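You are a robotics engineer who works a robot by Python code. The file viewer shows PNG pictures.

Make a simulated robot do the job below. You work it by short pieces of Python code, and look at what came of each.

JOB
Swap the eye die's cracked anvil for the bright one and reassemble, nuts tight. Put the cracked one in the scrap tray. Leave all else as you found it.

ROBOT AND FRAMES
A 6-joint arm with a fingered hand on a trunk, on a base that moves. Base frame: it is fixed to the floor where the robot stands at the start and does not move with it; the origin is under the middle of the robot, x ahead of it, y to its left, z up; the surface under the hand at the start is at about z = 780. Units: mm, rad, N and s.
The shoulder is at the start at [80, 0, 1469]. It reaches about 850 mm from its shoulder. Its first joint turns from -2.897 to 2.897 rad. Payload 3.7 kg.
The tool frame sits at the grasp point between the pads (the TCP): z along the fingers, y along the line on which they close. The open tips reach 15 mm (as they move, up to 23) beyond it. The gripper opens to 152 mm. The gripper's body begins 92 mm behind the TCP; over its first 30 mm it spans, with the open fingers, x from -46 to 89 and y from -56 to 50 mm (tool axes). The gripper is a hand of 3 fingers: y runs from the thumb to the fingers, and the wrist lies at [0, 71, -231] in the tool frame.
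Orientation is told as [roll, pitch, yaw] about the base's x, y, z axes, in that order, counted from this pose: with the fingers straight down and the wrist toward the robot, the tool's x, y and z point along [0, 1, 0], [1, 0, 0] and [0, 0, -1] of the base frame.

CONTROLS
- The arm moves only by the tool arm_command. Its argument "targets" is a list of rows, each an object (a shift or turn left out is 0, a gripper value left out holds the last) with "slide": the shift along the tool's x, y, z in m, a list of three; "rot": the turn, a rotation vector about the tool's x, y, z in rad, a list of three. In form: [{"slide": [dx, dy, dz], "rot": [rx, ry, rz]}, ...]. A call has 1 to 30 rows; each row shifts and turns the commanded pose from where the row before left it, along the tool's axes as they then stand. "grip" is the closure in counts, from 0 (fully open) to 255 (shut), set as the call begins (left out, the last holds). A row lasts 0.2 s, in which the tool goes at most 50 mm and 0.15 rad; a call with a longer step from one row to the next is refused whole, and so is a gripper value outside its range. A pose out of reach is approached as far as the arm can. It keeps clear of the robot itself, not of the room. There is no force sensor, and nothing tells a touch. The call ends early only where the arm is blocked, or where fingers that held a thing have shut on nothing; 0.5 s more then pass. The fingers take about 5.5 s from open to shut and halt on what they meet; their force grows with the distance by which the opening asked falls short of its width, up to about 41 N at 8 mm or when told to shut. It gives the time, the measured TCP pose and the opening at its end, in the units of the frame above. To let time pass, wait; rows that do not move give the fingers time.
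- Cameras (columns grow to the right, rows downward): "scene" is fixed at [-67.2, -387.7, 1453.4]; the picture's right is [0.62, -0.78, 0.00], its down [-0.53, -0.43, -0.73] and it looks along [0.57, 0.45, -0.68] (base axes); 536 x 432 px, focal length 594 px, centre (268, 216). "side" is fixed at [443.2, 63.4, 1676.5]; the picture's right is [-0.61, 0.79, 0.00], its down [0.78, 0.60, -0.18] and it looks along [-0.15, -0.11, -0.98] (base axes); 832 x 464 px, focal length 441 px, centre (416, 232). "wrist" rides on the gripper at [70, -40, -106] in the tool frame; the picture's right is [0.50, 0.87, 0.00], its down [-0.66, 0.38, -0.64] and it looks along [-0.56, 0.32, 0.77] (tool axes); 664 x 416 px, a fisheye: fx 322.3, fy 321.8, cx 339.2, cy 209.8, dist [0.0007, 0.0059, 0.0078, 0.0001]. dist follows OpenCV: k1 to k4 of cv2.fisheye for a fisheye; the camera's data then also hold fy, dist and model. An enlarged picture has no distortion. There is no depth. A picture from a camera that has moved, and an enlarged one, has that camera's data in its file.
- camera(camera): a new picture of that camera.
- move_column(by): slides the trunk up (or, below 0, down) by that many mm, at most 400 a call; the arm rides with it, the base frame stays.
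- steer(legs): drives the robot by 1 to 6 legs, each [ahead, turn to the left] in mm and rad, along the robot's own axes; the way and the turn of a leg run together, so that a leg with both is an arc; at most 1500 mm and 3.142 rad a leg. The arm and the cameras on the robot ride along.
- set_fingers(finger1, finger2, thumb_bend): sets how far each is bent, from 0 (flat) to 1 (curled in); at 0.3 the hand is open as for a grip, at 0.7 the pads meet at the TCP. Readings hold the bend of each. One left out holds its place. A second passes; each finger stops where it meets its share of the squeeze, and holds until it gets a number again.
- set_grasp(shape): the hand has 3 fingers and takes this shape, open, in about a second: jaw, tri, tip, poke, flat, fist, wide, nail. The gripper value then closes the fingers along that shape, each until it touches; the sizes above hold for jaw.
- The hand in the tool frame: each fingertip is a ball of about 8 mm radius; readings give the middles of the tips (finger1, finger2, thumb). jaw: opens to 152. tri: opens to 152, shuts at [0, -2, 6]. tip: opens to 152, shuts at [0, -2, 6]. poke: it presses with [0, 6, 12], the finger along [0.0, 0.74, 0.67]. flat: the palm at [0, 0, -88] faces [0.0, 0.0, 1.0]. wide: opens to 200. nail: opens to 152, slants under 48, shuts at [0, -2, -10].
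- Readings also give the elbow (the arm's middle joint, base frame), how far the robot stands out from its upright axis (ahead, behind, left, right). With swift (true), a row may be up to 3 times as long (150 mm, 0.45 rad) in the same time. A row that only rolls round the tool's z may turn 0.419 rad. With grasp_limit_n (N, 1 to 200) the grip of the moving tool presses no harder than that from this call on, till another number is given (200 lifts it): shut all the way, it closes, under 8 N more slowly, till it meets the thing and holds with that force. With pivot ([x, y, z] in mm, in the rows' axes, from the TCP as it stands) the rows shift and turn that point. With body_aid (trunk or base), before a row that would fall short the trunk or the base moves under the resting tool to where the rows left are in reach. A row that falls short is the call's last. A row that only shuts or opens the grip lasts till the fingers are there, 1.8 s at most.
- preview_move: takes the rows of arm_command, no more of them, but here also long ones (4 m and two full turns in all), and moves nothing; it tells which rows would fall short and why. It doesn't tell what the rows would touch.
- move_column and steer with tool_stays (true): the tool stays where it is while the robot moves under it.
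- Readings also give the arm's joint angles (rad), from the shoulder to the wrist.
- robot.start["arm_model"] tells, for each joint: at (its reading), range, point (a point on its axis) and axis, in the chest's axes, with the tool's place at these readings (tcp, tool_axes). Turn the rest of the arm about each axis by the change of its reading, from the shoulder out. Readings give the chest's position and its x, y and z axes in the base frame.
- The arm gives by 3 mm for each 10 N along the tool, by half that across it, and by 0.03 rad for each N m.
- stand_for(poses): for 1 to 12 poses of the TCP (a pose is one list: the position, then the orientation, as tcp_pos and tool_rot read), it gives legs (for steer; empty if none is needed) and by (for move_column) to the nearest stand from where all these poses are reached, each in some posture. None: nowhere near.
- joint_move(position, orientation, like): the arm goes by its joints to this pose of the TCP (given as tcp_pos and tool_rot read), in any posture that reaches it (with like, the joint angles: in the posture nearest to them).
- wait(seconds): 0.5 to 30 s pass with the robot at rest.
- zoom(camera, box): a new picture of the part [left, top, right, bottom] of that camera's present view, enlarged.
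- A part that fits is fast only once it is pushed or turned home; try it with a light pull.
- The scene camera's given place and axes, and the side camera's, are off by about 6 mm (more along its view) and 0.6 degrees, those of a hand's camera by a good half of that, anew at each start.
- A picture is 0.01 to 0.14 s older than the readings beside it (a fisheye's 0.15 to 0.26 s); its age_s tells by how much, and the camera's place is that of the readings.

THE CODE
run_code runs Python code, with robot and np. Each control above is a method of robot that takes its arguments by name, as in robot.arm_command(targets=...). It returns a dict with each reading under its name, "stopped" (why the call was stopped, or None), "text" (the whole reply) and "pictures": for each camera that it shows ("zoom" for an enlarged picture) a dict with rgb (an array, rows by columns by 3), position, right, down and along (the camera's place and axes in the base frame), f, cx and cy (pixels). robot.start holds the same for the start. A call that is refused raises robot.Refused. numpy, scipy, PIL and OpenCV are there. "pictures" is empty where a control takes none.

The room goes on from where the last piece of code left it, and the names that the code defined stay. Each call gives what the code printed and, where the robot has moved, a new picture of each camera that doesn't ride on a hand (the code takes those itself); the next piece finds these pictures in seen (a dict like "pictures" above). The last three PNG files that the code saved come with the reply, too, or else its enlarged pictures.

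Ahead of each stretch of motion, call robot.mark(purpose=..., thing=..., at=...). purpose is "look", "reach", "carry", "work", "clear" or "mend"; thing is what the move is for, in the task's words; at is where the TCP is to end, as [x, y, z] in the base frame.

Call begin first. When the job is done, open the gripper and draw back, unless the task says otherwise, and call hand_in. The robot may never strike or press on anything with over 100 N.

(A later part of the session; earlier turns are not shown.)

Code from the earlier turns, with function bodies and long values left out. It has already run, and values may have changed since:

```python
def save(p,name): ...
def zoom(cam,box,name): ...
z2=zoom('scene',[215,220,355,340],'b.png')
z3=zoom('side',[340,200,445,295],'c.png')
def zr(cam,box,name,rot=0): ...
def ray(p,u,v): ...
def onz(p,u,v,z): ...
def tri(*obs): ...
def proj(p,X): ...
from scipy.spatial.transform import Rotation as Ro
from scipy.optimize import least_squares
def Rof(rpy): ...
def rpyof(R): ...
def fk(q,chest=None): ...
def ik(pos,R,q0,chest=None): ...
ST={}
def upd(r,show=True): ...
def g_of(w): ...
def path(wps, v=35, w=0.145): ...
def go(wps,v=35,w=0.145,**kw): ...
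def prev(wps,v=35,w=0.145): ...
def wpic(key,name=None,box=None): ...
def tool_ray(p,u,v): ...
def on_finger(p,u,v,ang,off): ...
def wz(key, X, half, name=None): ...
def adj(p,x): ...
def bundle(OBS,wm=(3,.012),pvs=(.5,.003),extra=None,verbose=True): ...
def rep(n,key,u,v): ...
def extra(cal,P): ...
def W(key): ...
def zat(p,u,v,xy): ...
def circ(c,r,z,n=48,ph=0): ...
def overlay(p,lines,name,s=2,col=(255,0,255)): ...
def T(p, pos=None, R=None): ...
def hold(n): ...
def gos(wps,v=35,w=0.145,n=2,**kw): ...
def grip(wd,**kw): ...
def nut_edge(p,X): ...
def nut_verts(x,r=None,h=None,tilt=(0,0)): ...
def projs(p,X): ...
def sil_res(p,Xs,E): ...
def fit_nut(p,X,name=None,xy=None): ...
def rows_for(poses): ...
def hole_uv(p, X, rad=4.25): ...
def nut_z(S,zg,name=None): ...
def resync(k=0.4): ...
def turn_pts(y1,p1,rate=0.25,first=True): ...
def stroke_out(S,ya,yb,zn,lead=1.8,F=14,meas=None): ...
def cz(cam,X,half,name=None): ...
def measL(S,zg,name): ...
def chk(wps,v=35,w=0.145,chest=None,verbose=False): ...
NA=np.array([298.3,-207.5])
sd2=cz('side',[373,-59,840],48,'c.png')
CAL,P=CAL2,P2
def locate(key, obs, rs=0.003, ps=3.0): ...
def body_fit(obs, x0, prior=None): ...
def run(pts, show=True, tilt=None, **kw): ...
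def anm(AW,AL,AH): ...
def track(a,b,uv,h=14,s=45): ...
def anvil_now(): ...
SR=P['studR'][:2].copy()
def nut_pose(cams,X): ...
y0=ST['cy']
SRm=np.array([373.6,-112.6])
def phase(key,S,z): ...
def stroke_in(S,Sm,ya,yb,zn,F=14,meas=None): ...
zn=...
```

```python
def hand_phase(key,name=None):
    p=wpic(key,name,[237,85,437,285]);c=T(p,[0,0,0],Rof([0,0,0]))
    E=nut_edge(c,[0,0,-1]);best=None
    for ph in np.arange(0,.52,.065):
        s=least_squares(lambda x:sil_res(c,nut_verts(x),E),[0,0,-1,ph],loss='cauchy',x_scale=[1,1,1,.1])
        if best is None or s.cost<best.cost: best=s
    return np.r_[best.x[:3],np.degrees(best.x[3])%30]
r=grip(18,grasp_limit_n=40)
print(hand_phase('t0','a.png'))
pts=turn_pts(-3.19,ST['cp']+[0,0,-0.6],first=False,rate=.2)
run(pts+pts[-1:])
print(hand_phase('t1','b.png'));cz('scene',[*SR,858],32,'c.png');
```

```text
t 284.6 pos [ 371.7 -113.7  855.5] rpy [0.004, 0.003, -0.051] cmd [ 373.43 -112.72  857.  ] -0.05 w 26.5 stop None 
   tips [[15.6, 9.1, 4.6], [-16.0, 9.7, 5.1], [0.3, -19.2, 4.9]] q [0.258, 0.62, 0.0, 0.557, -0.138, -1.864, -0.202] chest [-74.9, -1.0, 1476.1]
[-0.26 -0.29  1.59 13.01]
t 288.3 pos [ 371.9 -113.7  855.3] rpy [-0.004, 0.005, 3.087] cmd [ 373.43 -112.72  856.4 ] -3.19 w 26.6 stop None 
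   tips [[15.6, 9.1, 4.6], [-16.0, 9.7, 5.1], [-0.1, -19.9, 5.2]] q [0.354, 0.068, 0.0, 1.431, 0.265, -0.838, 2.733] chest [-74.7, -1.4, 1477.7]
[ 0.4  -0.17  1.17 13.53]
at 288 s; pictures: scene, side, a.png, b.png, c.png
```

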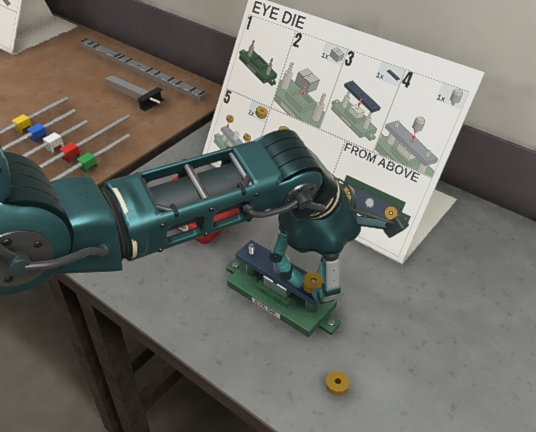

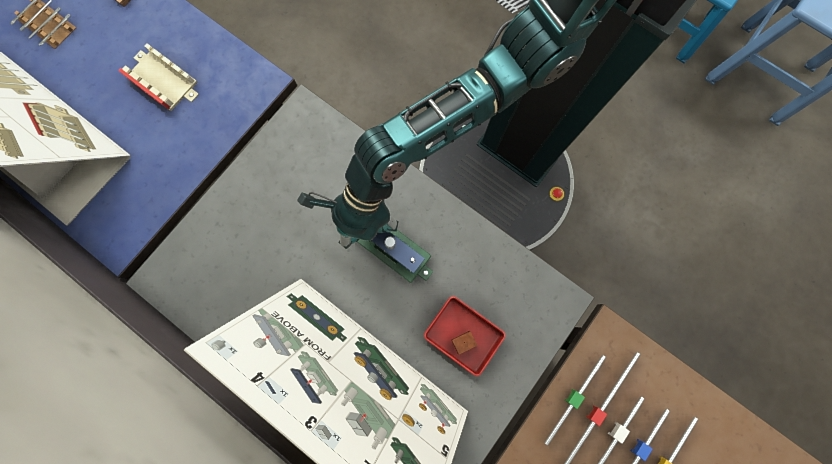

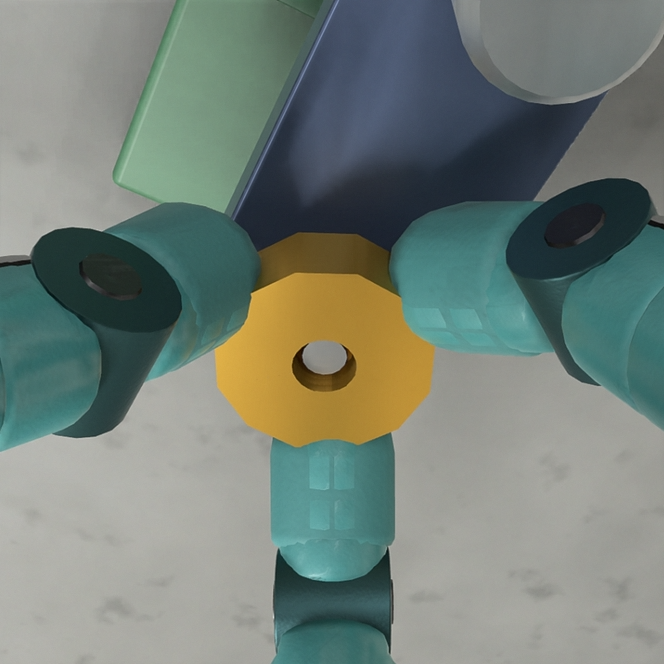

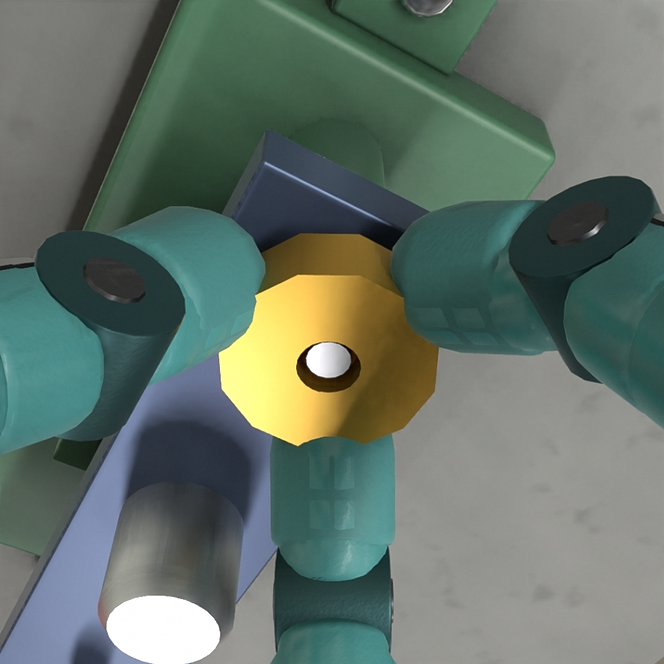

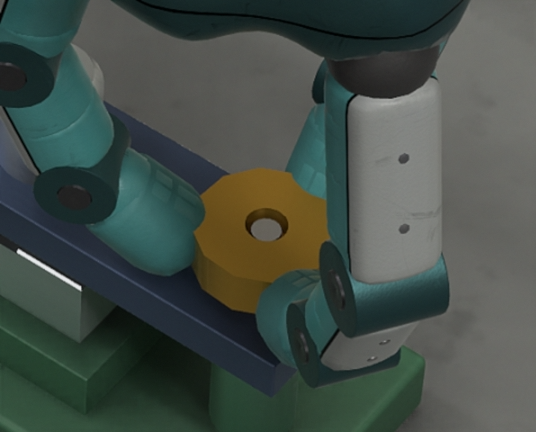

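```python
r=grip(36,show=False);resync(.3)
r=run(turn_pts(-0.05,[*SR,856.5]))
print(nut_z(SRm,854.8),fit_nut(ST['last'],[*SRm,854.8],xy=SRm))
r=grip(18,grasp_limit_n=40)
def tighten(nmax,step=0.14,stop=0.55):
    h=hand_phase('t0','a.png');print(h);tot=0
    for i in range(nmax):
        y=ST['cy']-step
        r=run([(ST['cp'].copy(),y)]*2,show=False)
        h2=hand_phase('t1','b.png');d=(h2[3]-h[3]+10)%30-10;tot+=d;h=h2
        print(round(y,2),'yaw lag',round((r['tool_rot'][2]-y+np.pi)%(2*np.pi)-np.pi,3),'slip',round(d,1),'total',round(tot,1),h2[:3],ST['p'],r['grip_width'],r['stopped'])
        if r['stopped'] or d>stop*np.degrees(step): break
tighten(8)
print(nut_z(SRm,854.8,'c.png'),fit_nut(ST['last'],[*SRm,854.8],xy=SRm))
```

```text
t 293.9 pos [ 373.  -111.7  856.6] rpy [0.007, 0.001, -0.046] cmd [ 373.43 -112.72  856.5 ] -0.05 w 33.8 stop None 
   tips [[22.5, 12.1, 6.5], [-20.7, 12.6, 5.9], [0.4, -24.2, 6.2]] q [0.258, 0.616, 0.0, 0.564, -0.138, -1.868, -0.211] chest [-75.3, -0.4, 1476.9]
(np.float64(854.878378941766), 0.01, np.float64(37.0)) [ 373.6  -112.6   855.03   11.43    1.14  307.  ]
t 294.8 pos [ 373.3 -112.2  857.8] rpy [0.006, 0.002, -0.046] cmd [ 373.43 -112.72  856.5 ] -0.05 w 26.8 stop None 
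   tips [[15.8, 9.3, 4.9], [-18.2, 10.0, 5.4], [0.1, -20.5, 5.4]] q [0.258, 0.616, 0.0, 0.562, -0.138, -1.866, -0.208] chest [-74.5, -1.0, 1476.9]
[-0.07 -0.76 -0.16 13.56]
-0.19 yaw lag 0.004 slip 0.9 total 0.9 [ 0.09 -0.6   0.66] [ 373.4 -112.3  857.7] 27.2 None
-0.33 yaw lag 0.002 slip -0.2 total 0.7 [ 0.13 -0.6   0.65] [ 373.6 -112.3  857.7] 27.2 None
-0.47 yaw lag 0.004 slip 0.3 total 1.0 [ 0.3  -0.78  0.28] [ 373.7 -112.4  857.7] 27.2 None
-0.61 yaw lag 0.002 slip 0.0 total 1.1 [ 0.48 -1.01 -0.26] [ 373.8 -112.3  857.6] 27.2 None
-0.75 yaw lag 0.0 slip 0.4 total 1.4 [ 0.84 -1.08 -0.13] [ 373.8 -112.3  857.4] 27.4 None
-0.89 yaw lag 0.005 slip 0.8 total 2.2 [ 0.92 -1.    0.  ] [ 373.1 -112.7  855.3] 27.5 None
-1.03 yaw lag 0.0 slip -0.6 total 1.6 [  7.4  -11.92 -22.35] [ 373.2 -112.8  855.3] 27.5 None
-1.17 yaw lag 0.002 slip -0.9 total 0.7 [ 0.58 -0.89  0.33] [ 373.4 -113.   855.2] 27.5 None
(np.float64(854.6963518209061), -0.0, np.float64(37.2)) [ 373.6  -112.6   854.85    8.76   11.21  166.  ]
at 300 s; pictures: scene, side, a.png, b.png, c.png
```

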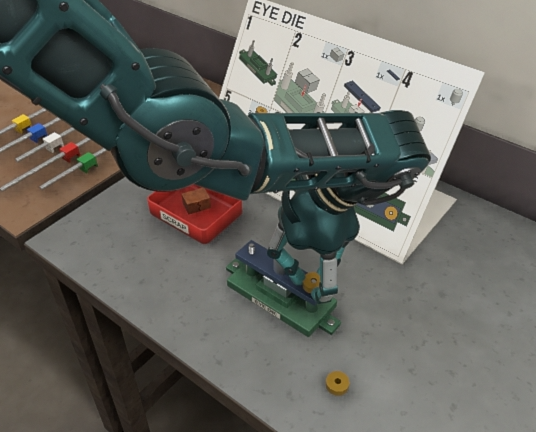

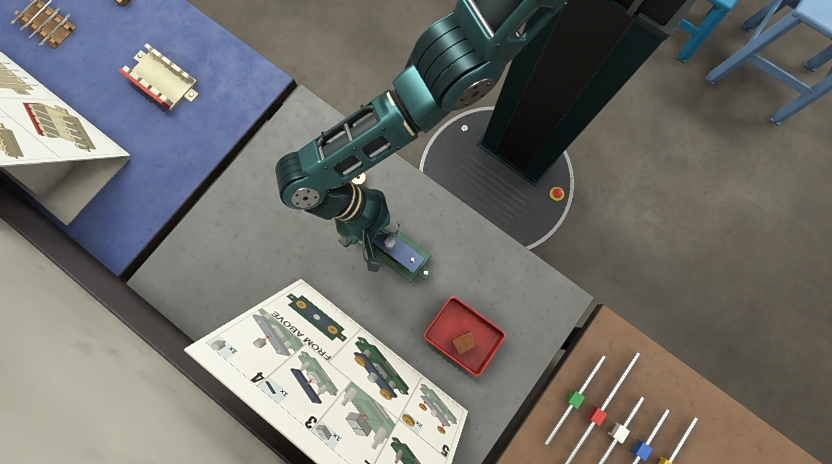

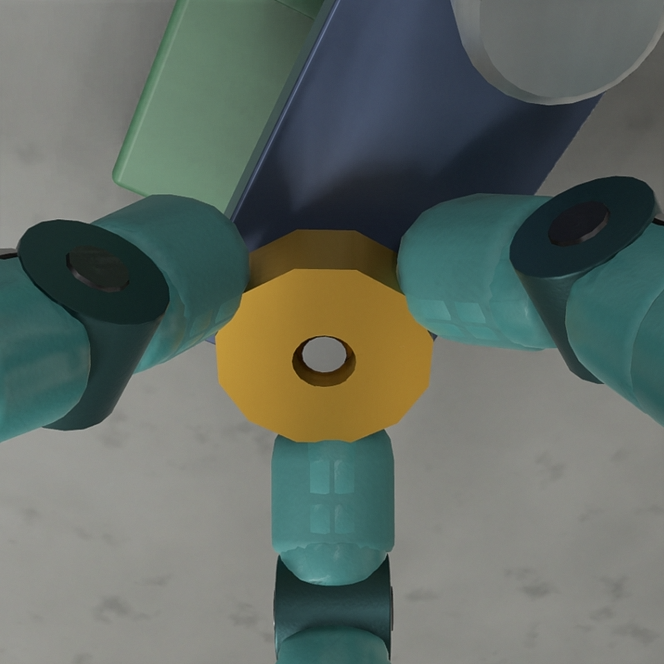

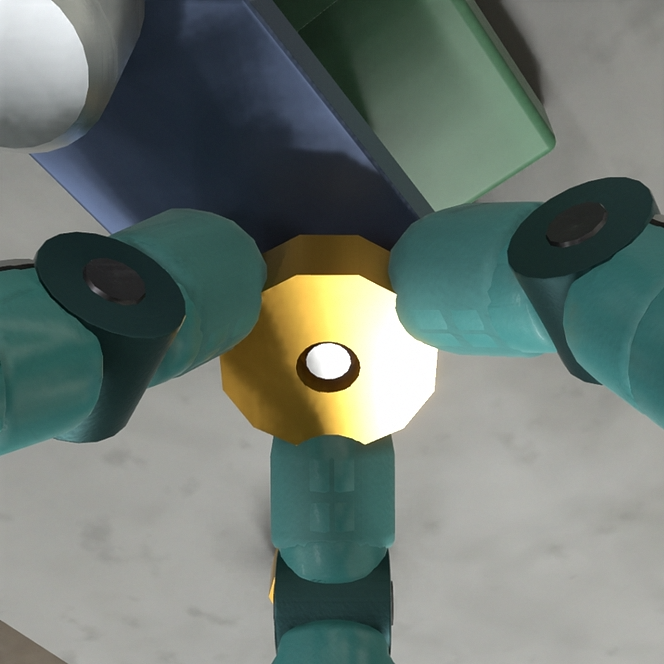

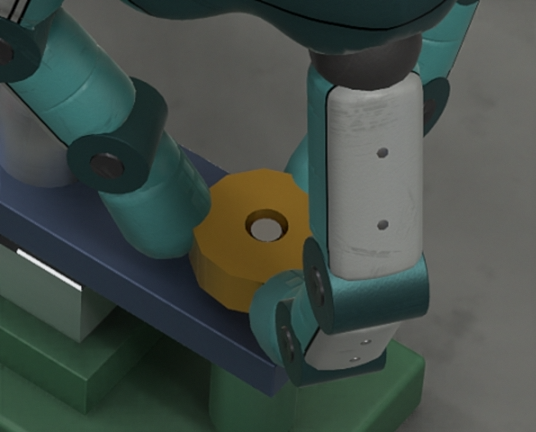

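```python
tighten(9,step=0.22,stop=.6)
print(nut_z(SRm,854.8,'c.png'),fit_nut(ST['last'],[*SRm,854.8],xy=SRm))
```

```text
[ 0.58 -0.95  0.25 14.23]
-1.39 yaw lag 0.003 slip -0.1 total -0.1 [ 0.56 -0.86  0.39] [ 373.5 -113.2  855.2] 27.5 None
-1.61 yaw lag 0.004 slip 0.2 total 0.2 [ 0.42 -0.24  1.22] [ 374.5 -112.5  855.6] 27.5 None
-1.83 yaw lag 0.005 slip -0.1 total 0.0 [ 0.4  -0.26  1.3 ] [ 374.4 -112.8  855.7] 27.5 None
-2.05 yaw lag 0.006 slip 0.1 total 0.2 [ 0.36 -0.19  1.13] [ 373.4 -112.7  854.4] 27.6 None
-2.27 yaw lag 0.0 slip 0.2 total 0.3 [ 0.28 -0.06  0.88] [ 373.4 -112.9  854.2] 27.6 None
-2.49 yaw lag 0.0 slip 0.1 total 0.4 [ 0.36 -0.25  1.02] [ 373.2 -113.   854.2] 27.6 None
-2.71 yaw lag 0.003 slip -0.2 total 0.2 [ 0.3  -0.11  1.09] [ 373.  -113.1  854.2] 27.6 None
-2.93 yaw lag 0.006 slip 0.3 total 0.5 [0.24 0.02 1.13] [ 373.7 -114.9  854.9] 27.6 None
-3.15 yaw lag 0.002 slip -0.2 total 0.3 [ 0.46 -0.34  0.38] [ 373.4 -114.9  854.8] 27.6 None
(np.float64(854.332128214348), -0.04, np.float64(36.4)) [ 373.6  -112.6   854.35   14.55    4.1   166.  ]
at 306 s; pictures: scene, side, a.png, b.png, c.png
```

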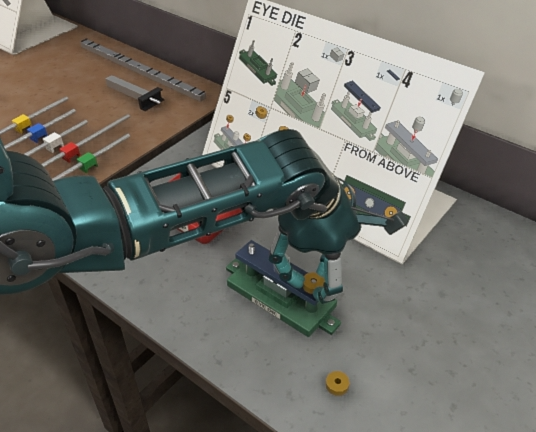

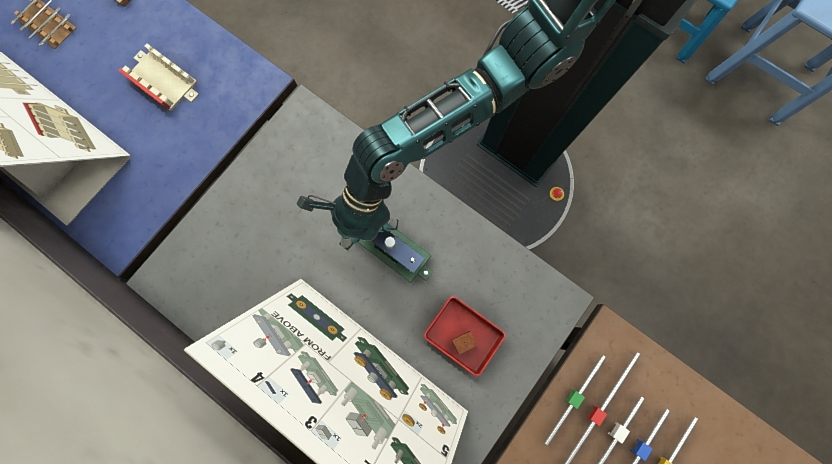

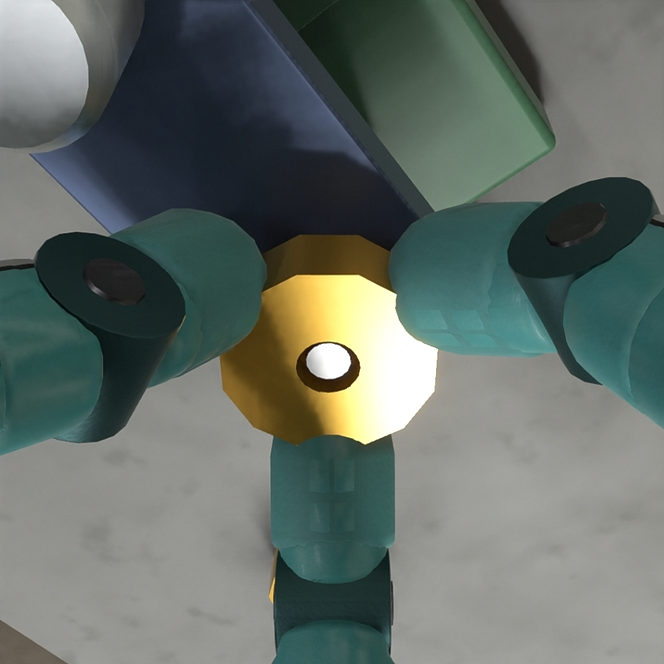

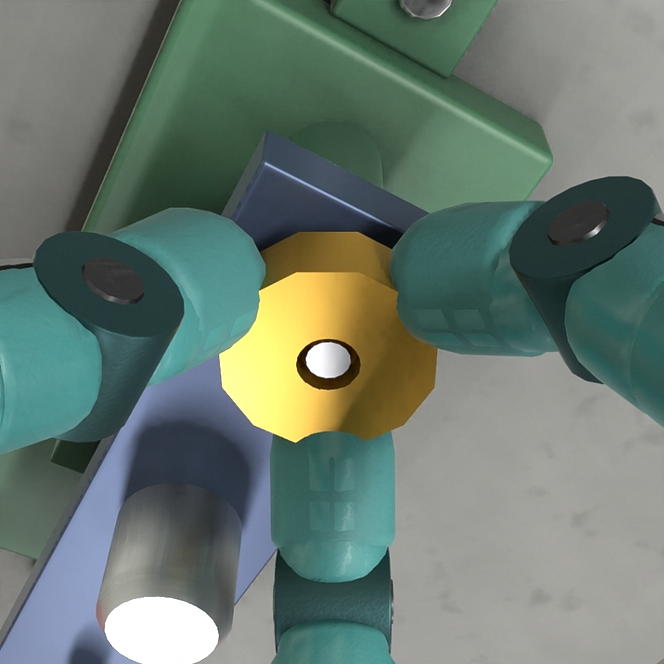

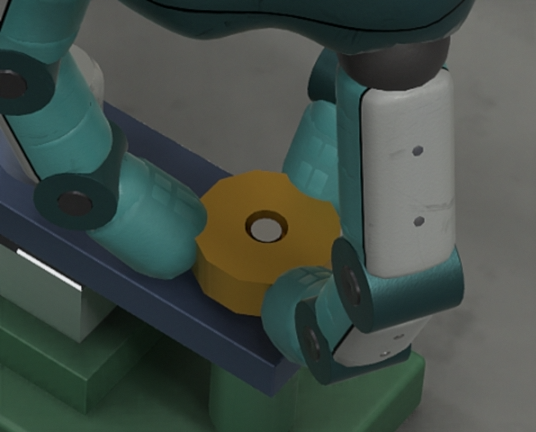

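```python
r=grip(36,show=False);resync(.3)
r=run(turn_pts(-0.05,[*SR,856.0]))
print(nut_z(SRm,854.3),fit_nut(ST['last'],[*SRm,854.3],xy=SRm))
r=grip(18,grasp_limit_n=40)
def tighten(nmax,step=0.14,stop=0.55):
    h=hand_phase('t0','a.png');print(h);tot=0
    for i in range(nmax):
        y=ST['cy']-step
        r=run([(ST['cp'].copy(),y+step*.4),(ST['cp'].copy(),y)],show=False)
        h2=hand_phase('t1','b.png');d=(h2[3]-h[3]+7)%30-7;tot+=d;h=h2
        print(round(y,2),'yaw lag',round((r['tool_rot'][2]-y+np.pi)%(2*np.pi)-np.pi,3),'slip',round(d,1),'total',round(tot,1),h2[:3],ST['p'],r['grip_width'],r['stopped'])
        if r['stopped'] or d>stop*np.degrees(step): return True
    return False
tighten(10,step=0.31,stop=.3)
print(nut_z(SRm,854.0,'c.png'),fit_nut(ST['last'],[*SRm,854.0],xy=SRm))
```

```text
t 310.4 pos [ 373.1 -112.7  856.1] rpy [0.005, 0.008, -0.047] cmd [ 373.43 -112.72  856.  ] -0.05 w 34.4 stop None 
   tips [[19.1, 11.2, 4.9], [-21.2, 12.0, 4.7], [0.0, -21.9, 5.6]] q [0.257, 0.63, 0.0, 0.534, -0.14, -1.855, -0.204] chest [-75.7, -0.8, 1476.7]
(np.float64(854.3266421369727), -0.01, np.float64(37.2)) [ 373.6  -112.6   854.41   14.27    1.03  253.  ]
t 311.9 pos [ 374.2 -112.4  855.3] rpy [0.002, 0.006, -0.049] cmd [ 373.43 -112.72  856.  ] -0.05 w 29.5 stop None 
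   tips [[15.1, 9.3, 4.5], [-17.1, 10.2, 5.6], [0.2, -20.8, 4.2]] q [0.257, 0.63, 0.0, 0.532, -0.14, -1.85, -0.199] chest [-75.2, 0.4, 1477.6]
[-0.69 -0.44  0.9  17.12]
-0.36 yaw lag 0.0 slip -0.1 total -0.1 [-0.67 -0.38  0.8 ] [ 374.3 -112.6  855.4] 29.5 None
-0.67 yaw lag -0.003 slip 0.7 total 0.6 [-0.32 -0.61 -0.04] [ 374.1 -112.5  855. ] 29.4 None
-0.98 yaw lag -0.001 slip 2.8 total 3.4 [  3.26  -7.68 -14.06] [ 374.1 -112.8  854.9] 29.4 None
-1.29 yaw lag 0.004 slip -1.6 total 1.8 [-0.48 -0.62  0.14] [ 374.6 -112.4  856.3] 29.4 None
-1.6 yaw lag 0.014 slip 2.2 total 4.0 [-0.6  -0.06  0.9 ] [ 374.4 -112.7  856.2] 29.5 None
-1.91 yaw lag 0.021 slip 3.1 total 7.1 [-0.55 -0.17  0.81] [ 374.4 -114.4  854.6] 29.5 None
-2.22 yaw lag 0.015 slip 15.9 total 23.0 [-3.64 -2.91  0.11] [ 373.5 -118.7  856.1] 30.0 None
(np.float64(854.0692754617387), -0.01, np.float64(31.1)) [ 373.6  -112.6   854.16    1.06    1.9   175.  ]
at 318 s; pictures: scene, side, a.png, b.png, c.png
```

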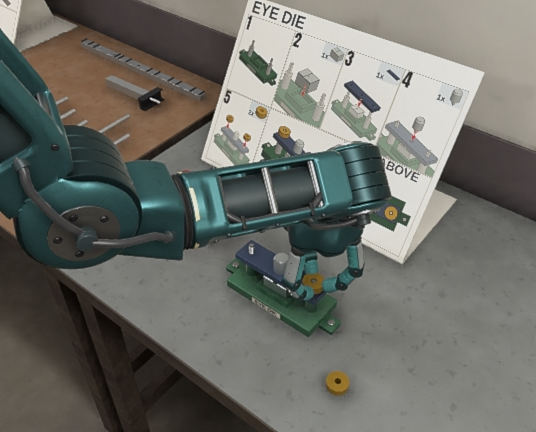

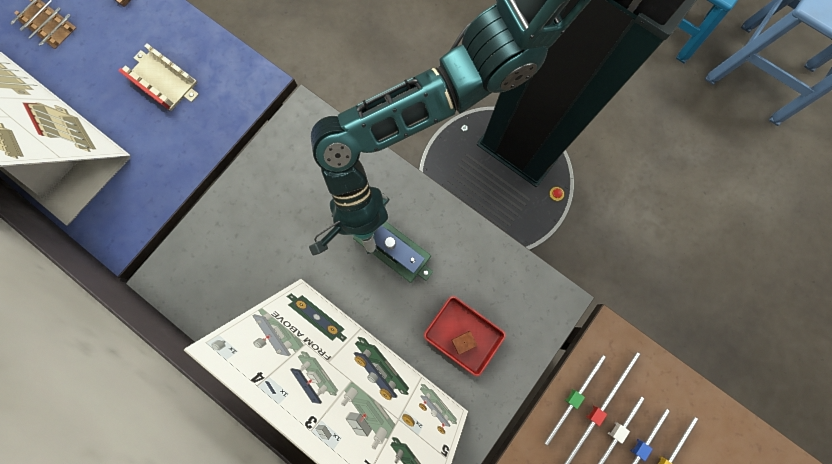

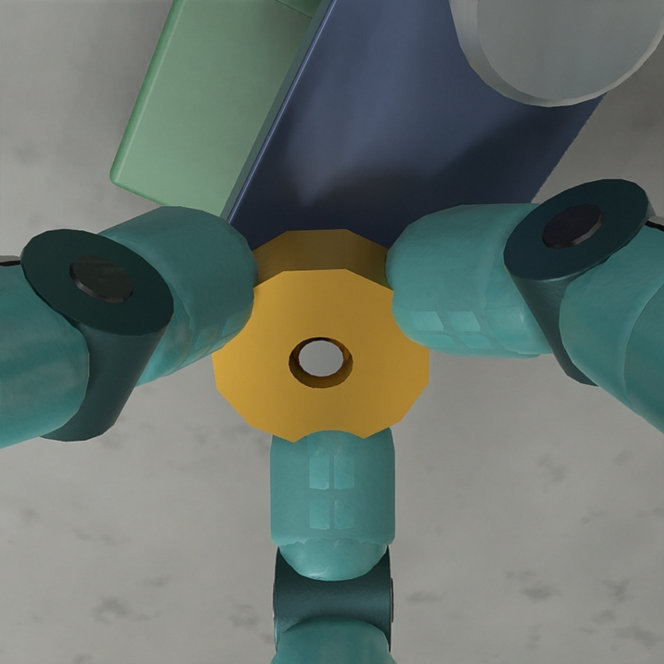

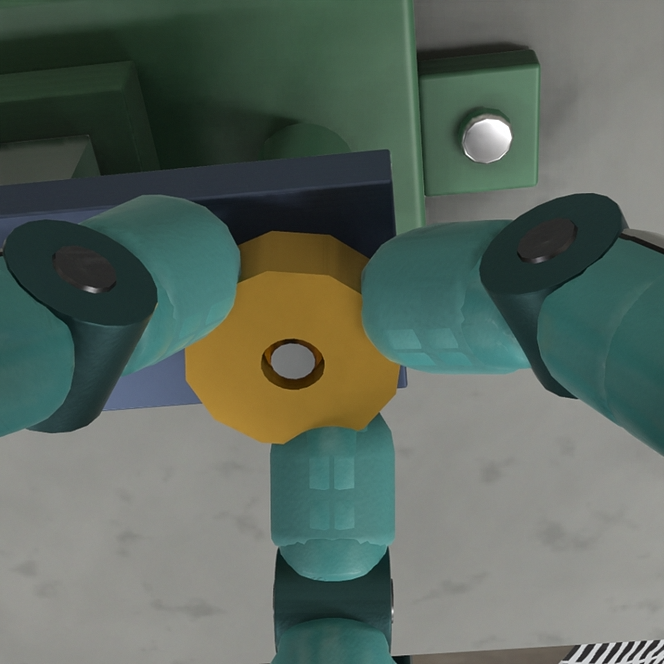

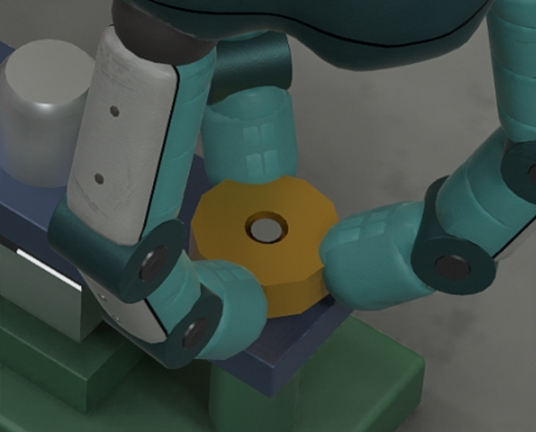

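```python
robot.mark(purpose='clear',thing='right nut of the eye die',at=[*SR,880])
r=grip(39)
print(nut_z(SRm,854.0),fit_nut(ST['last'],[*SRm,854.0],xy=SRm))
rr=np.linalg.norm(np.array(r['fingertips'])[:,:2],axis=1);print(rr)
wpic('w50','a.png',[237,85,437,285])
wps=[([*SR,874],ST['cy']+.1,9),([350,-150,872],-1.6),([305,-195,848],-0.6),([*NA,826],0.35),([*NA,818],0.62)]
chk(wps)
```

```text
t 319.3 pos [ 372.9 -112.9  857.3] rpy [0.0, 0.004, -2.222] cmd [ 373.43 -112.72  856.  ] -2.22 w 34.7 stop None 
   tips [[17.7, 10.1, 4.8], [-19.7, 12.3, 6.2], [0.3, -23.9, 4.4]] q [0.48, 0.229, 0.0, 1.227, 0.705, -1.372, 1.627] chest [-75.4, -0.3, 1477.9]
(np.float64(854.0692754617387), -0.01, np.float64(34.7)) [ 373.6  -112.6   854.14    4.22    1.14  265.  ]
[20.38 23.22 23.9 ]
margin 0.043 end q [ 0.44  0.37  0.    0.85 -0.6  -1.6  -0.96]
at 319 s; pictures: scene, side, a.png
```

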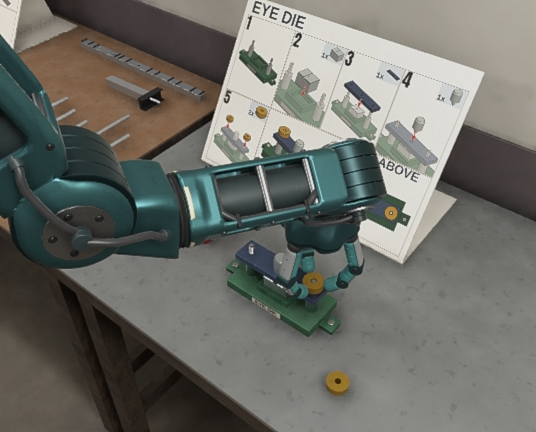

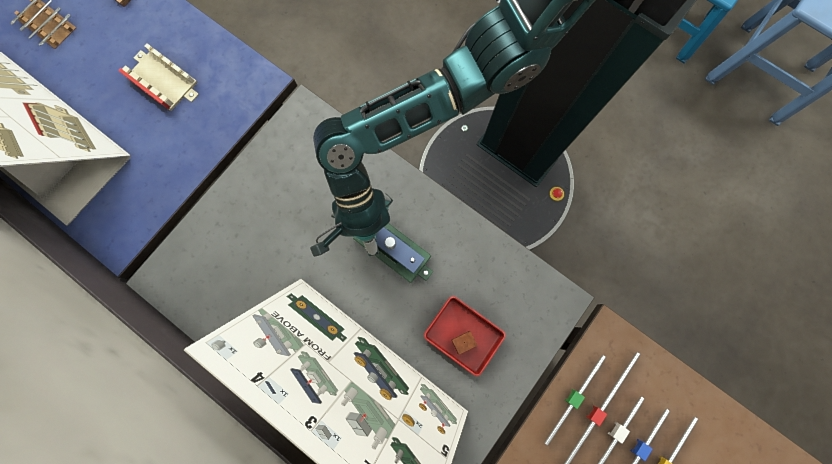

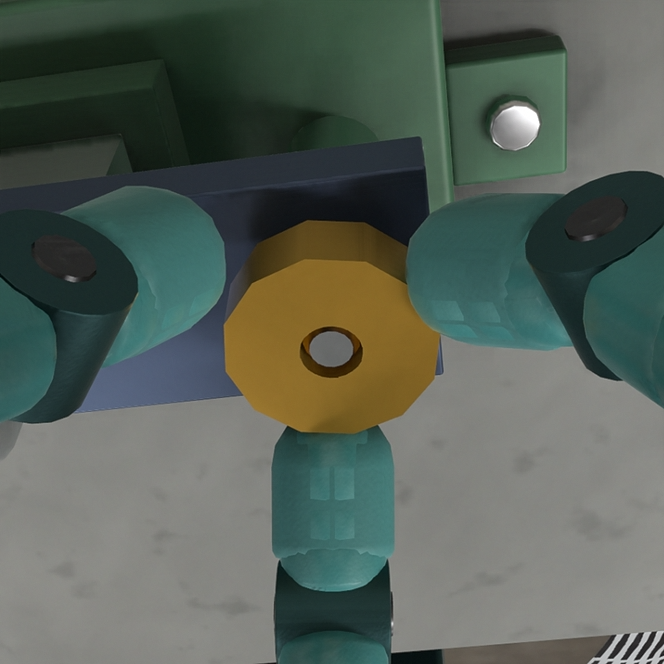

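```python
y0=ST['cy']
wps=[([*SR,874],y0,9),([350,-150,872],-1.6),([305,-195,848],-0.6),([*NA,826],0.35),([*NA,818],0.62)]
pts=hold(2)+path(wps)
if chk(wps)>0:
    robot.mark(purpose='reach',thing='left nut of the eye die',at=[*NA,798])
    run(pts+pts[-1:]*2,grip=g_of(41))
    wz('w51a',[*NA,797],100,'b.png')
    f=fit_nut(T('w51a'),[*NA,797]);print(f)
    c,s=hole_uv(T('w51a'),f[:3]);print(onz(T('w51a'),*c,797.3),s)
    print(nut_z(SRm,854.0,'c.png'),fit_nut(ST['last'],[*SRm,854.0],xy=SRm))
    sd8=cz('side',[373,-59,840],48,'a.png');print(fit_nut(sd8,[*SR,854]))
```

```text
margin 0.043 end q [ 0.44  0.37  0.    0.85 -0.6  -1.6  -0.96]
t 330.3 pos [ 298.  -207.2  816.7] rpy [0.001, 0.002, 0.62] cmd [ 298.3 -207.5  818. ] 0.62 w 42.2 stop None 
   tips [[24.3, 13.7, 5.5], [-25.1, 13.9, 5.8], [0.2, -28.1, 6.7]] q [0.442, 0.367, 0.0, 0.853, -0.597, -1.604, -0.965] chest [-75.3, 0.1, 1477.9]
[ 299.17 -206.19  795.09   25.74    1.01  560.  ]
[ 297.86 -205.73  797.3 ] 44.4
(np.float64(854.2029000911291), -0.02, np.float64(42.8)) [ 373.6  -112.59  854.57   15.55   10.86  394.  ]
[ 373.26 -113.63  851.46    4.4     0.6   209.  ]
at 330 s; pictures: scene, side, b.png, c.png, a.png
```

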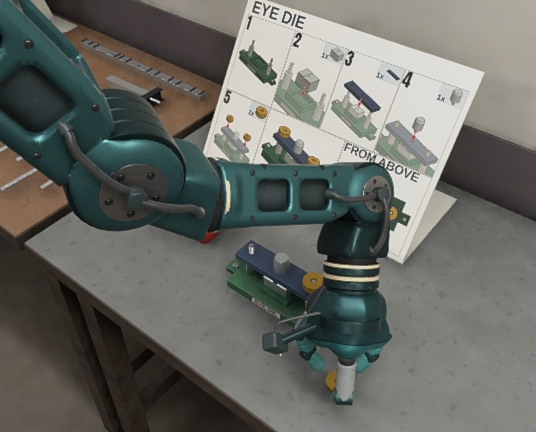

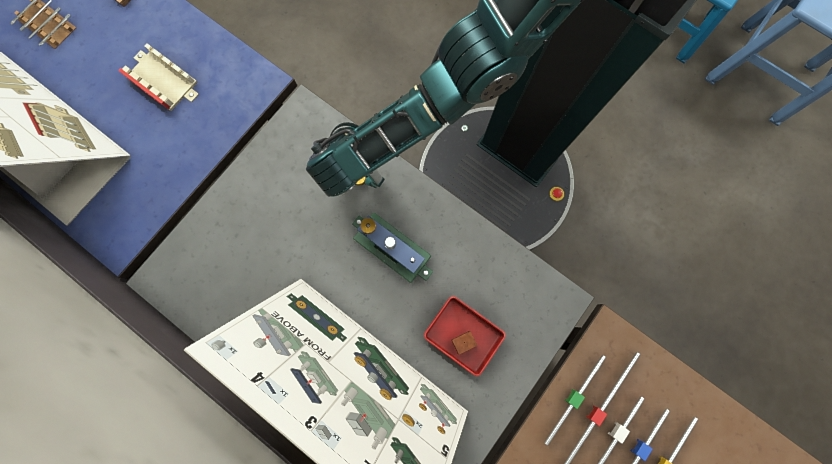

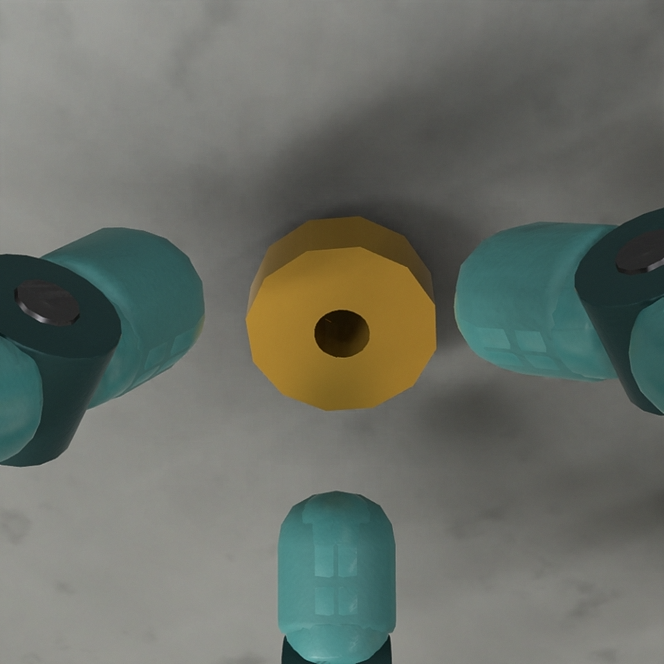

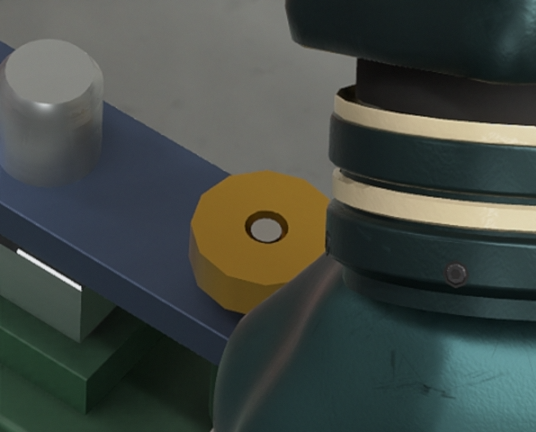

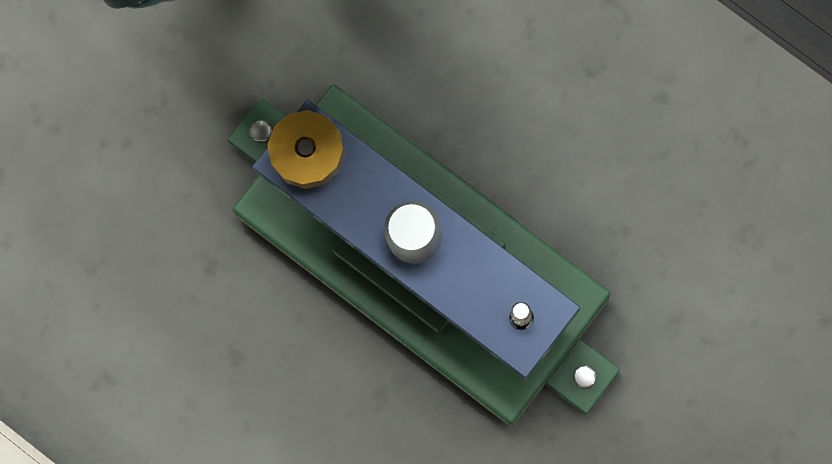

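```python
ST['cp']=np.array([298,-207.2,818.0])
go([([298.9,-206.1,806],0.62,7),([298.9,-206.1,797.6],0.62,4.3)])
r=grip(18,grasp_limit_n=14)
wpic('w52a','a.png',[237,85,437,285])
SL=P['studL'][:2].copy()
wps=[([298.9,-206.1,812],0.62,7.5),([303,-195,850],0.9),([325,-110,888],1.45),([364,-20,888],1.95),([*SL,882],2.05,12),([*SL,873],2.1,5)]
if chk(wps)>0 and 22<r['grip_width']<32:
    robot.mark(purpose='carry',thing='left nut of the eye die',at=[*SL,859])
    gos(wps,n=3)
    wpic('w53a','b.png',[237,85,437,285]);s53=cz('scene',[*SL,858],32,'c.png')
```

```text
t 331.5 pos [ 299.5 -204.4  797.9] rpy [0.001, 0.002, 0.62] cmd [ 298.9 -206.1  797.6] 0.62 w 42.2 stop None 
   tips [[24.3, 13.7, 5.5], [-25.1, 13.9, 5.8], [0.2, -28.1, 6.7]] q [0.435, 0.429, 0.0, 0.658, -0.597, -1.496, -0.885] chest [-75.2, 0.1, 1477.9]
t 332.6 pos [ 299.9 -206.5  797.7] rpy [0.001, 0.002, 0.62] cmd [ 298.9 -206.1  797.6] 0.62 w 29.8 stop None 
   tips [[16.2, 9.8, 5.4], [-18.4, 9.8, 4.4], [-0.5, -20.6, 5.5]] q [0.436, 0.433, 0.0, 0.651, -0.597, -1.492, -0.885] chest [-75.1, -0.0, 1477.9]
margin 0.375 end q [-0.17  0.12  0.    1.43 -0.67 -1.33 -1.84]
t 336.9 pos [373.4  -4.8 875. ] rpy [0.001, -0.003, 2.094] cmd [372.82  -5.4  873.  ] 2.1 w 29.1 stop None 
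   tips [[17.5, 9.3, 5.4], [-18.4, 9.8, 4.4], [-0.5, -20.6, 5.5]] q [-0.168, 0.126, 0.0, 1.433, -0.667, -1.337, -1.843] chest [-75.2, 0.2, 1477.9]
at 337 s; pictures: scene, side, a.png, b.png, c.png
```

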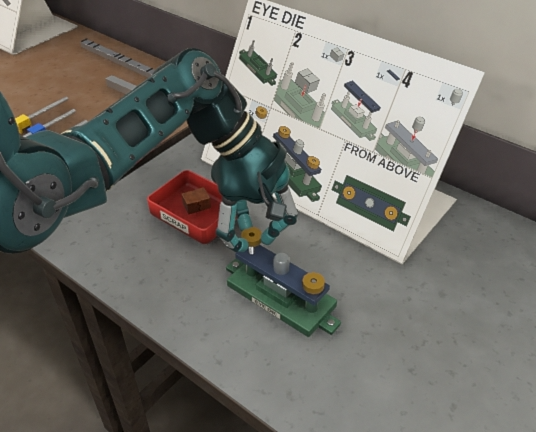

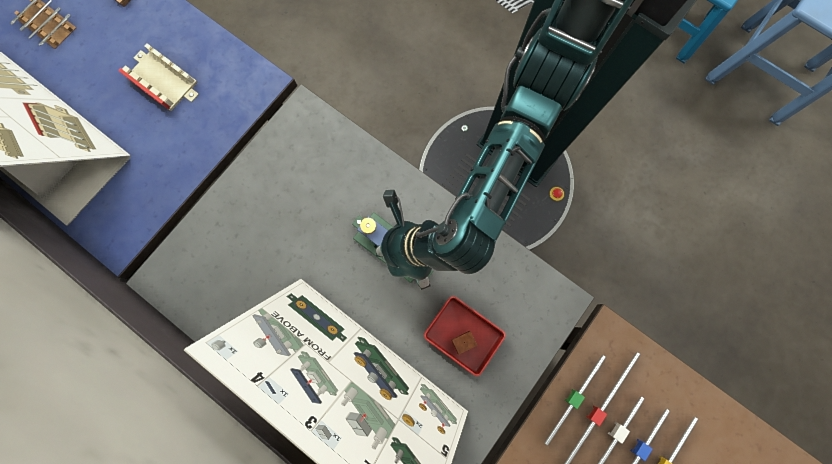

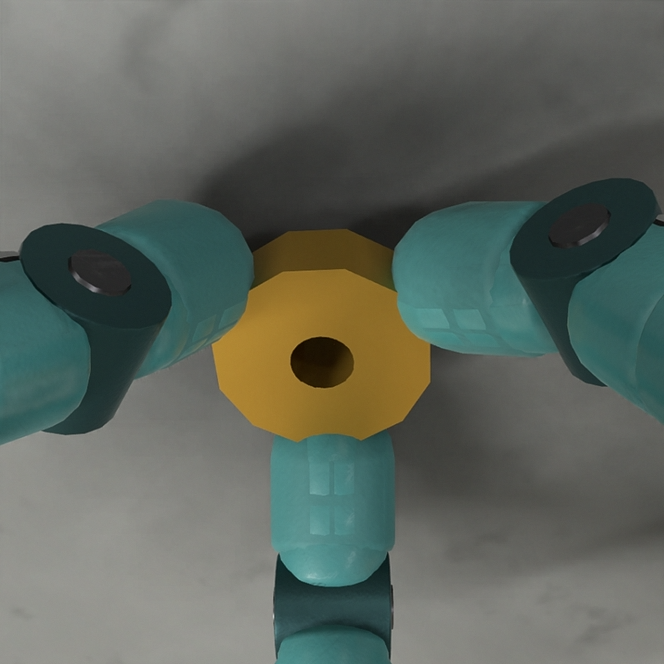

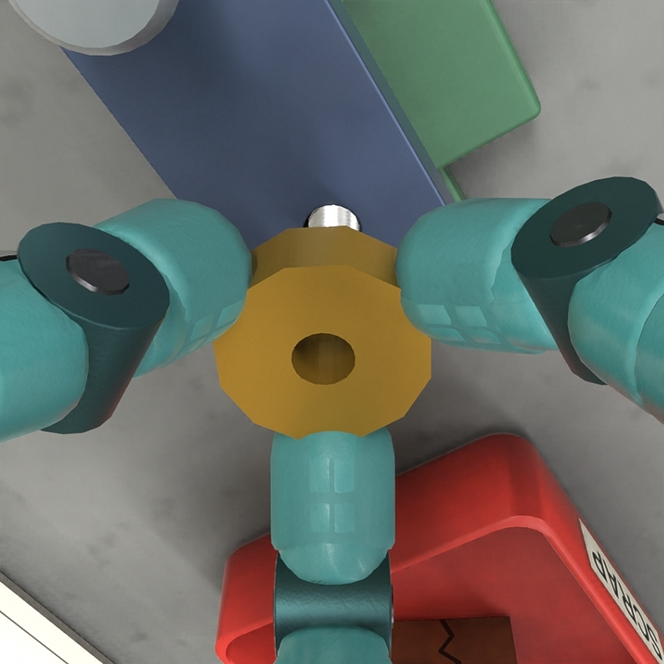

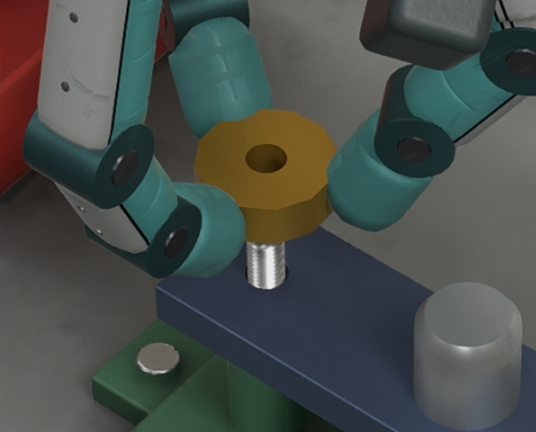

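```python
P['baNL']=tri((adj(z2,CAL['c']),59,215),(adj(z3,CAL['s']),605,271))[0];print(P['baNL'])
x=locate('w3a',[('studR',(327,337.5)),('plFR',(273,137)),('punch',(157,606)),('baNR',(551,145))])
nut_pose([T('w3a',x[:3],Rof(x[3:]))],[*SR,854.7]);print('true',SR,854.7)
wpic('w53b','a.png',[180,0,520,340]);print(hand_phase('t0'))
```

```text
[338.55  14.33 795.24]
located [ 373.6  -112.09  855.87] [-0.0084, -0.0032, -3.1244] rms px 0.8 read [ 373.2 -112.9  855.7] [-0.006, -0.001, -3.121]
nut top [ 373.67 -112.73  854.32] tilt [0.005, 0.025] bottom [ 373.28 -112.65  839.02] med 0.48
true [ 373.43 -112.72] 854.7
[-0.45 -0.14  0.42 18.12]
at 337 s; pictures: a.png
```

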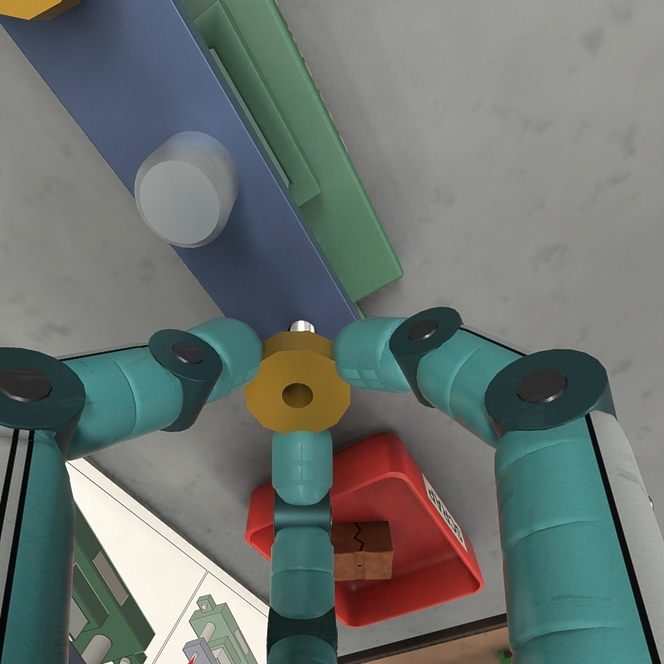

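```python
c0=T('w53a');dv=c0['position'][:2]-SL;dv/=np.linalg.norm(dv)
foot=np.r_[SL+3.95*dv,838.8]
Pp=P['punch']+onz(sd8,*track(sd2,sd8,(411,224),26),861.6)-onz(sd2,411,224,861.6);print(Pp)
x=locate('w53b',[(Pp,(180.5,201.5)),('w53a','baNL',(539,114)),('w53a',foot,(333.5,205)),(np.array([350.5,-31.2,808]),(300,207))])
c=T('w53a',x[:3],Rof(x[3:]))
print(tri((c,323,358.5),(s53,266,158.5)))
xa,bota=nut_pose([c],[*SL,874])
xn,bot=nut_pose([c,s53],[*SL,874]);print('err',bot-P['studL'],bota-P['studL'])
v=nut_verts(xn[:4],tilt=xn[4:]);L=[v[list(range(12))+[0]],v[list(range(12,24))+[12]],circ(SL,3.95,839),circ(SL,3,853.1)]
overlay(c,L,'a.png',1);overlay(s53,L,'b.png',1)
```

```text
[373.5  -58.39 861.58]
located [373.07  -5.45 875.06] [0.0142, 0.0012, 2.0727] rms px 7.61 read [373.4  -4.8 875. ] [0.001, -0.003, 2.094]
(array([374.47,  -4.46, 872.36]), [0.10189237793258188, 0.10189237793260465])
nut top [373.45  -5.77 875.2 ] tilt [0.016, 0.001] bottom [373.44  -5.52 859.9 ] med 0.47
nut top [373.74  -5.31 873.83] tilt [0.069, -0.025] bottom [374.13  -4.25 858.57] med 1.04
err [1.31 1.14 5.51] [ 0.62 -0.12  6.84]
at 337 s; pictures: a.png, b.png
```

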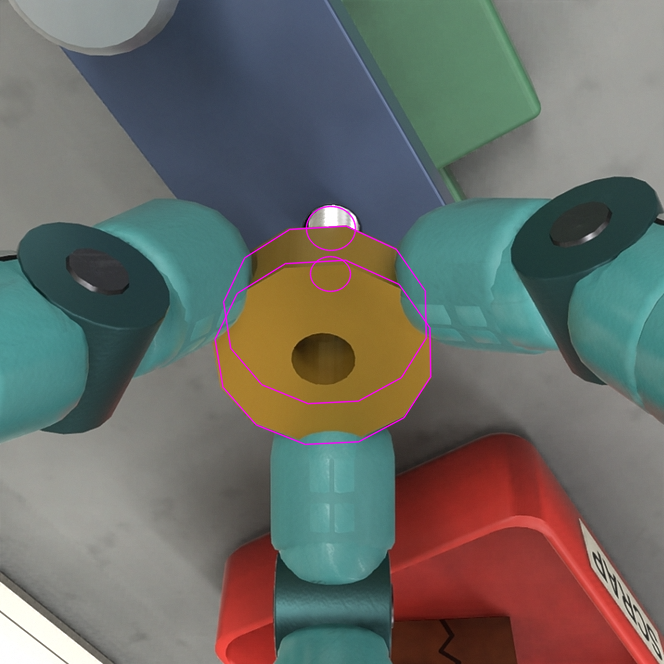

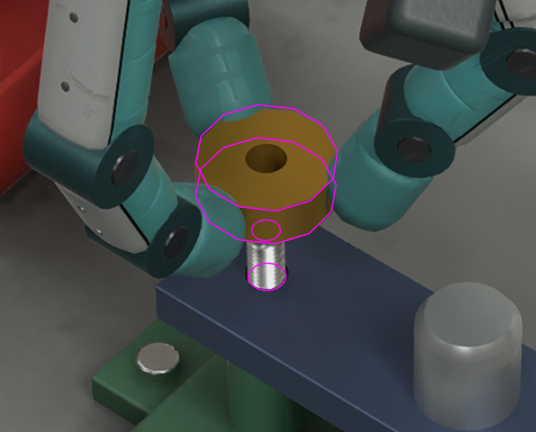

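```python
x=locate('w53b',[(Pp,(180.5,201.5)),('w53a','baNL',(539,114)),('w53a',foot,(333.5,205))])
c=T('w53a',x[:3],Rof(x[3:]))
print(proj(T('w53b',x[:3],Rof(x[3:])),[350.5,-31.2,808]),tri((c,323,358.5),(s53,266,158.5)))
xa,bota=nut_pose([c],[*SL,874])
xn,bot=nut_pose([c,s53],[*SL,874]);print('err',bot-P['studL'],bota-P['studL'])
print([(z,onz(s53,266,158.5,z)[:2]-SL) for z in (872,873,874,875)])
v=nut_verts(xn[:4],tilt=xn[4:]);L=[v[list(range(12))+[0]],v[list(range(12,24))+[12]],circ(SL,3.95,839),circ(SL,3,853.1)]
overlay(c,L,'a.png',1);overlay(s53,L,'b.png',1)
```

```text
located [373.89  -4.6  872.38] [0.0024, -0.0036, 2.097] rms px 0.51 read [373.4  -4.8 875. ] [0.001, -0.003, 2.094]
[321.33 194.02] (array([374.18,  -5.02, 872.62]), [0.21756401471105044, 0.2175640147109664])
nut top [374.3   -4.93 872.6 ] tilt [0.021, 0.001] bottom [374.28  -4.61 857.3 ] med 0.39
nut top [374.21  -4.94 872.8 ] tilt [0.003, -0.006] bottom [374.31  -4.89 857.5 ] med 0.43
err [1.48 0.5  4.44] [1.46 0.78 4.25]
[(872, array([1.9 , 1.05])), (873, array([1.14, 0.39])), (874, array([ 0.38, -0.27])), (875, array([-0.39, -0.93]))]
at 337 s; pictures: a.png, b.png
```

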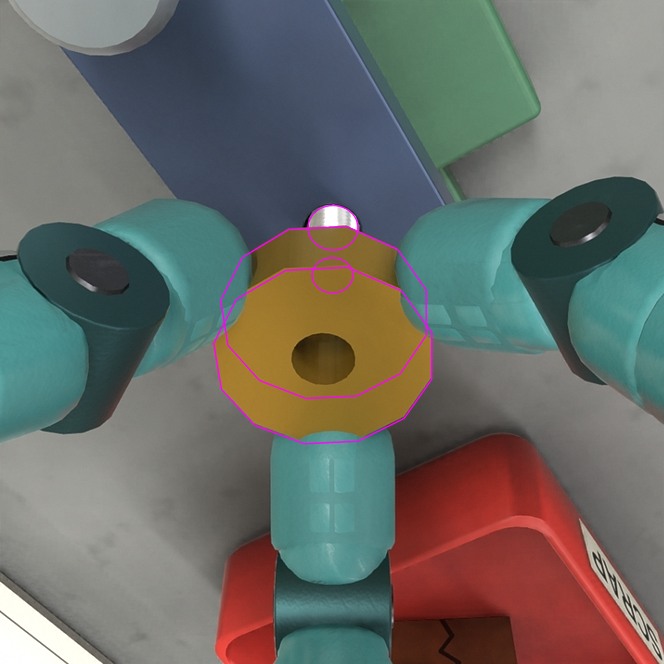

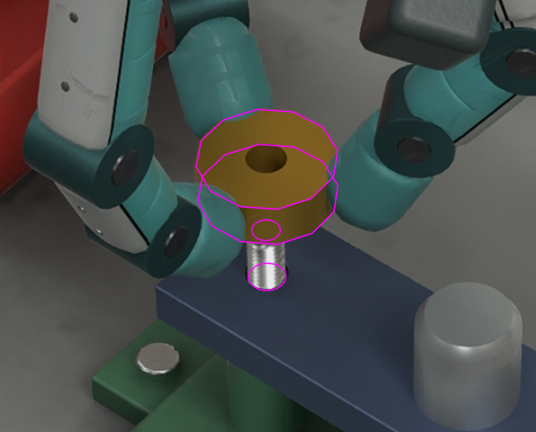

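```python
ST['cp']=np.array([*(SL+[1.4,0.5]),872.7])
gos([([*SL,871],2.1,1.2),([*SL,863.5],2.1,1.6)],n=0)
z=nut_z(SL,864,'a.png');print(z)
if abs(z[0]-863.7)<1.6:
    gos([([*SL,859.5],3.0),([*SL,857.5],3.0,1)],n=0)
    wpic('w54a','b.png',[237,85,437,285]);print(measL(SL,858,'c.png'))
```

```text
t 338.8 pos [372.1  -6.1 864.2] rpy [0.001, -0.003, 2.094] cmd [372.82  -5.4  863.5 ] 2.1 w 29.7 stop None 
   tips [[17.5, 9.3, 5.4], [-18.4, 9.8, 4.4], [-0.5, -20.6, 5.5]] q [-0.166, 0.126, 0.0, 1.398, -0.67, -1.307, -1.822] chest [-75.3, 0.2, 1477.9]
(np.float64(863.531156448223), 0.32, np.float64(29.9))
t 341.1 pos [373.2  -6.  858.1] rpy [-0.002, -0.002, 2.997] cmd [372.82  -5.4  857.5 ] 3.0 w 30.5 stop None 
   tips [[17.5, 9.3, 5.4], [-18.4, 9.8, 4.4], [0.1, -20.5, 4.0]] q [-0.012, 0.009, 0.0, 1.517, -0.133, -0.838, -2.932] chest [-75.6, 0.1, 1477.9]
(np.float64(857.5530998946464), np.float64(3.685390233095911), np.float64(28.588620117690407))
at 341 s; pictures: scene, side, a.png, b.png, c.png
```

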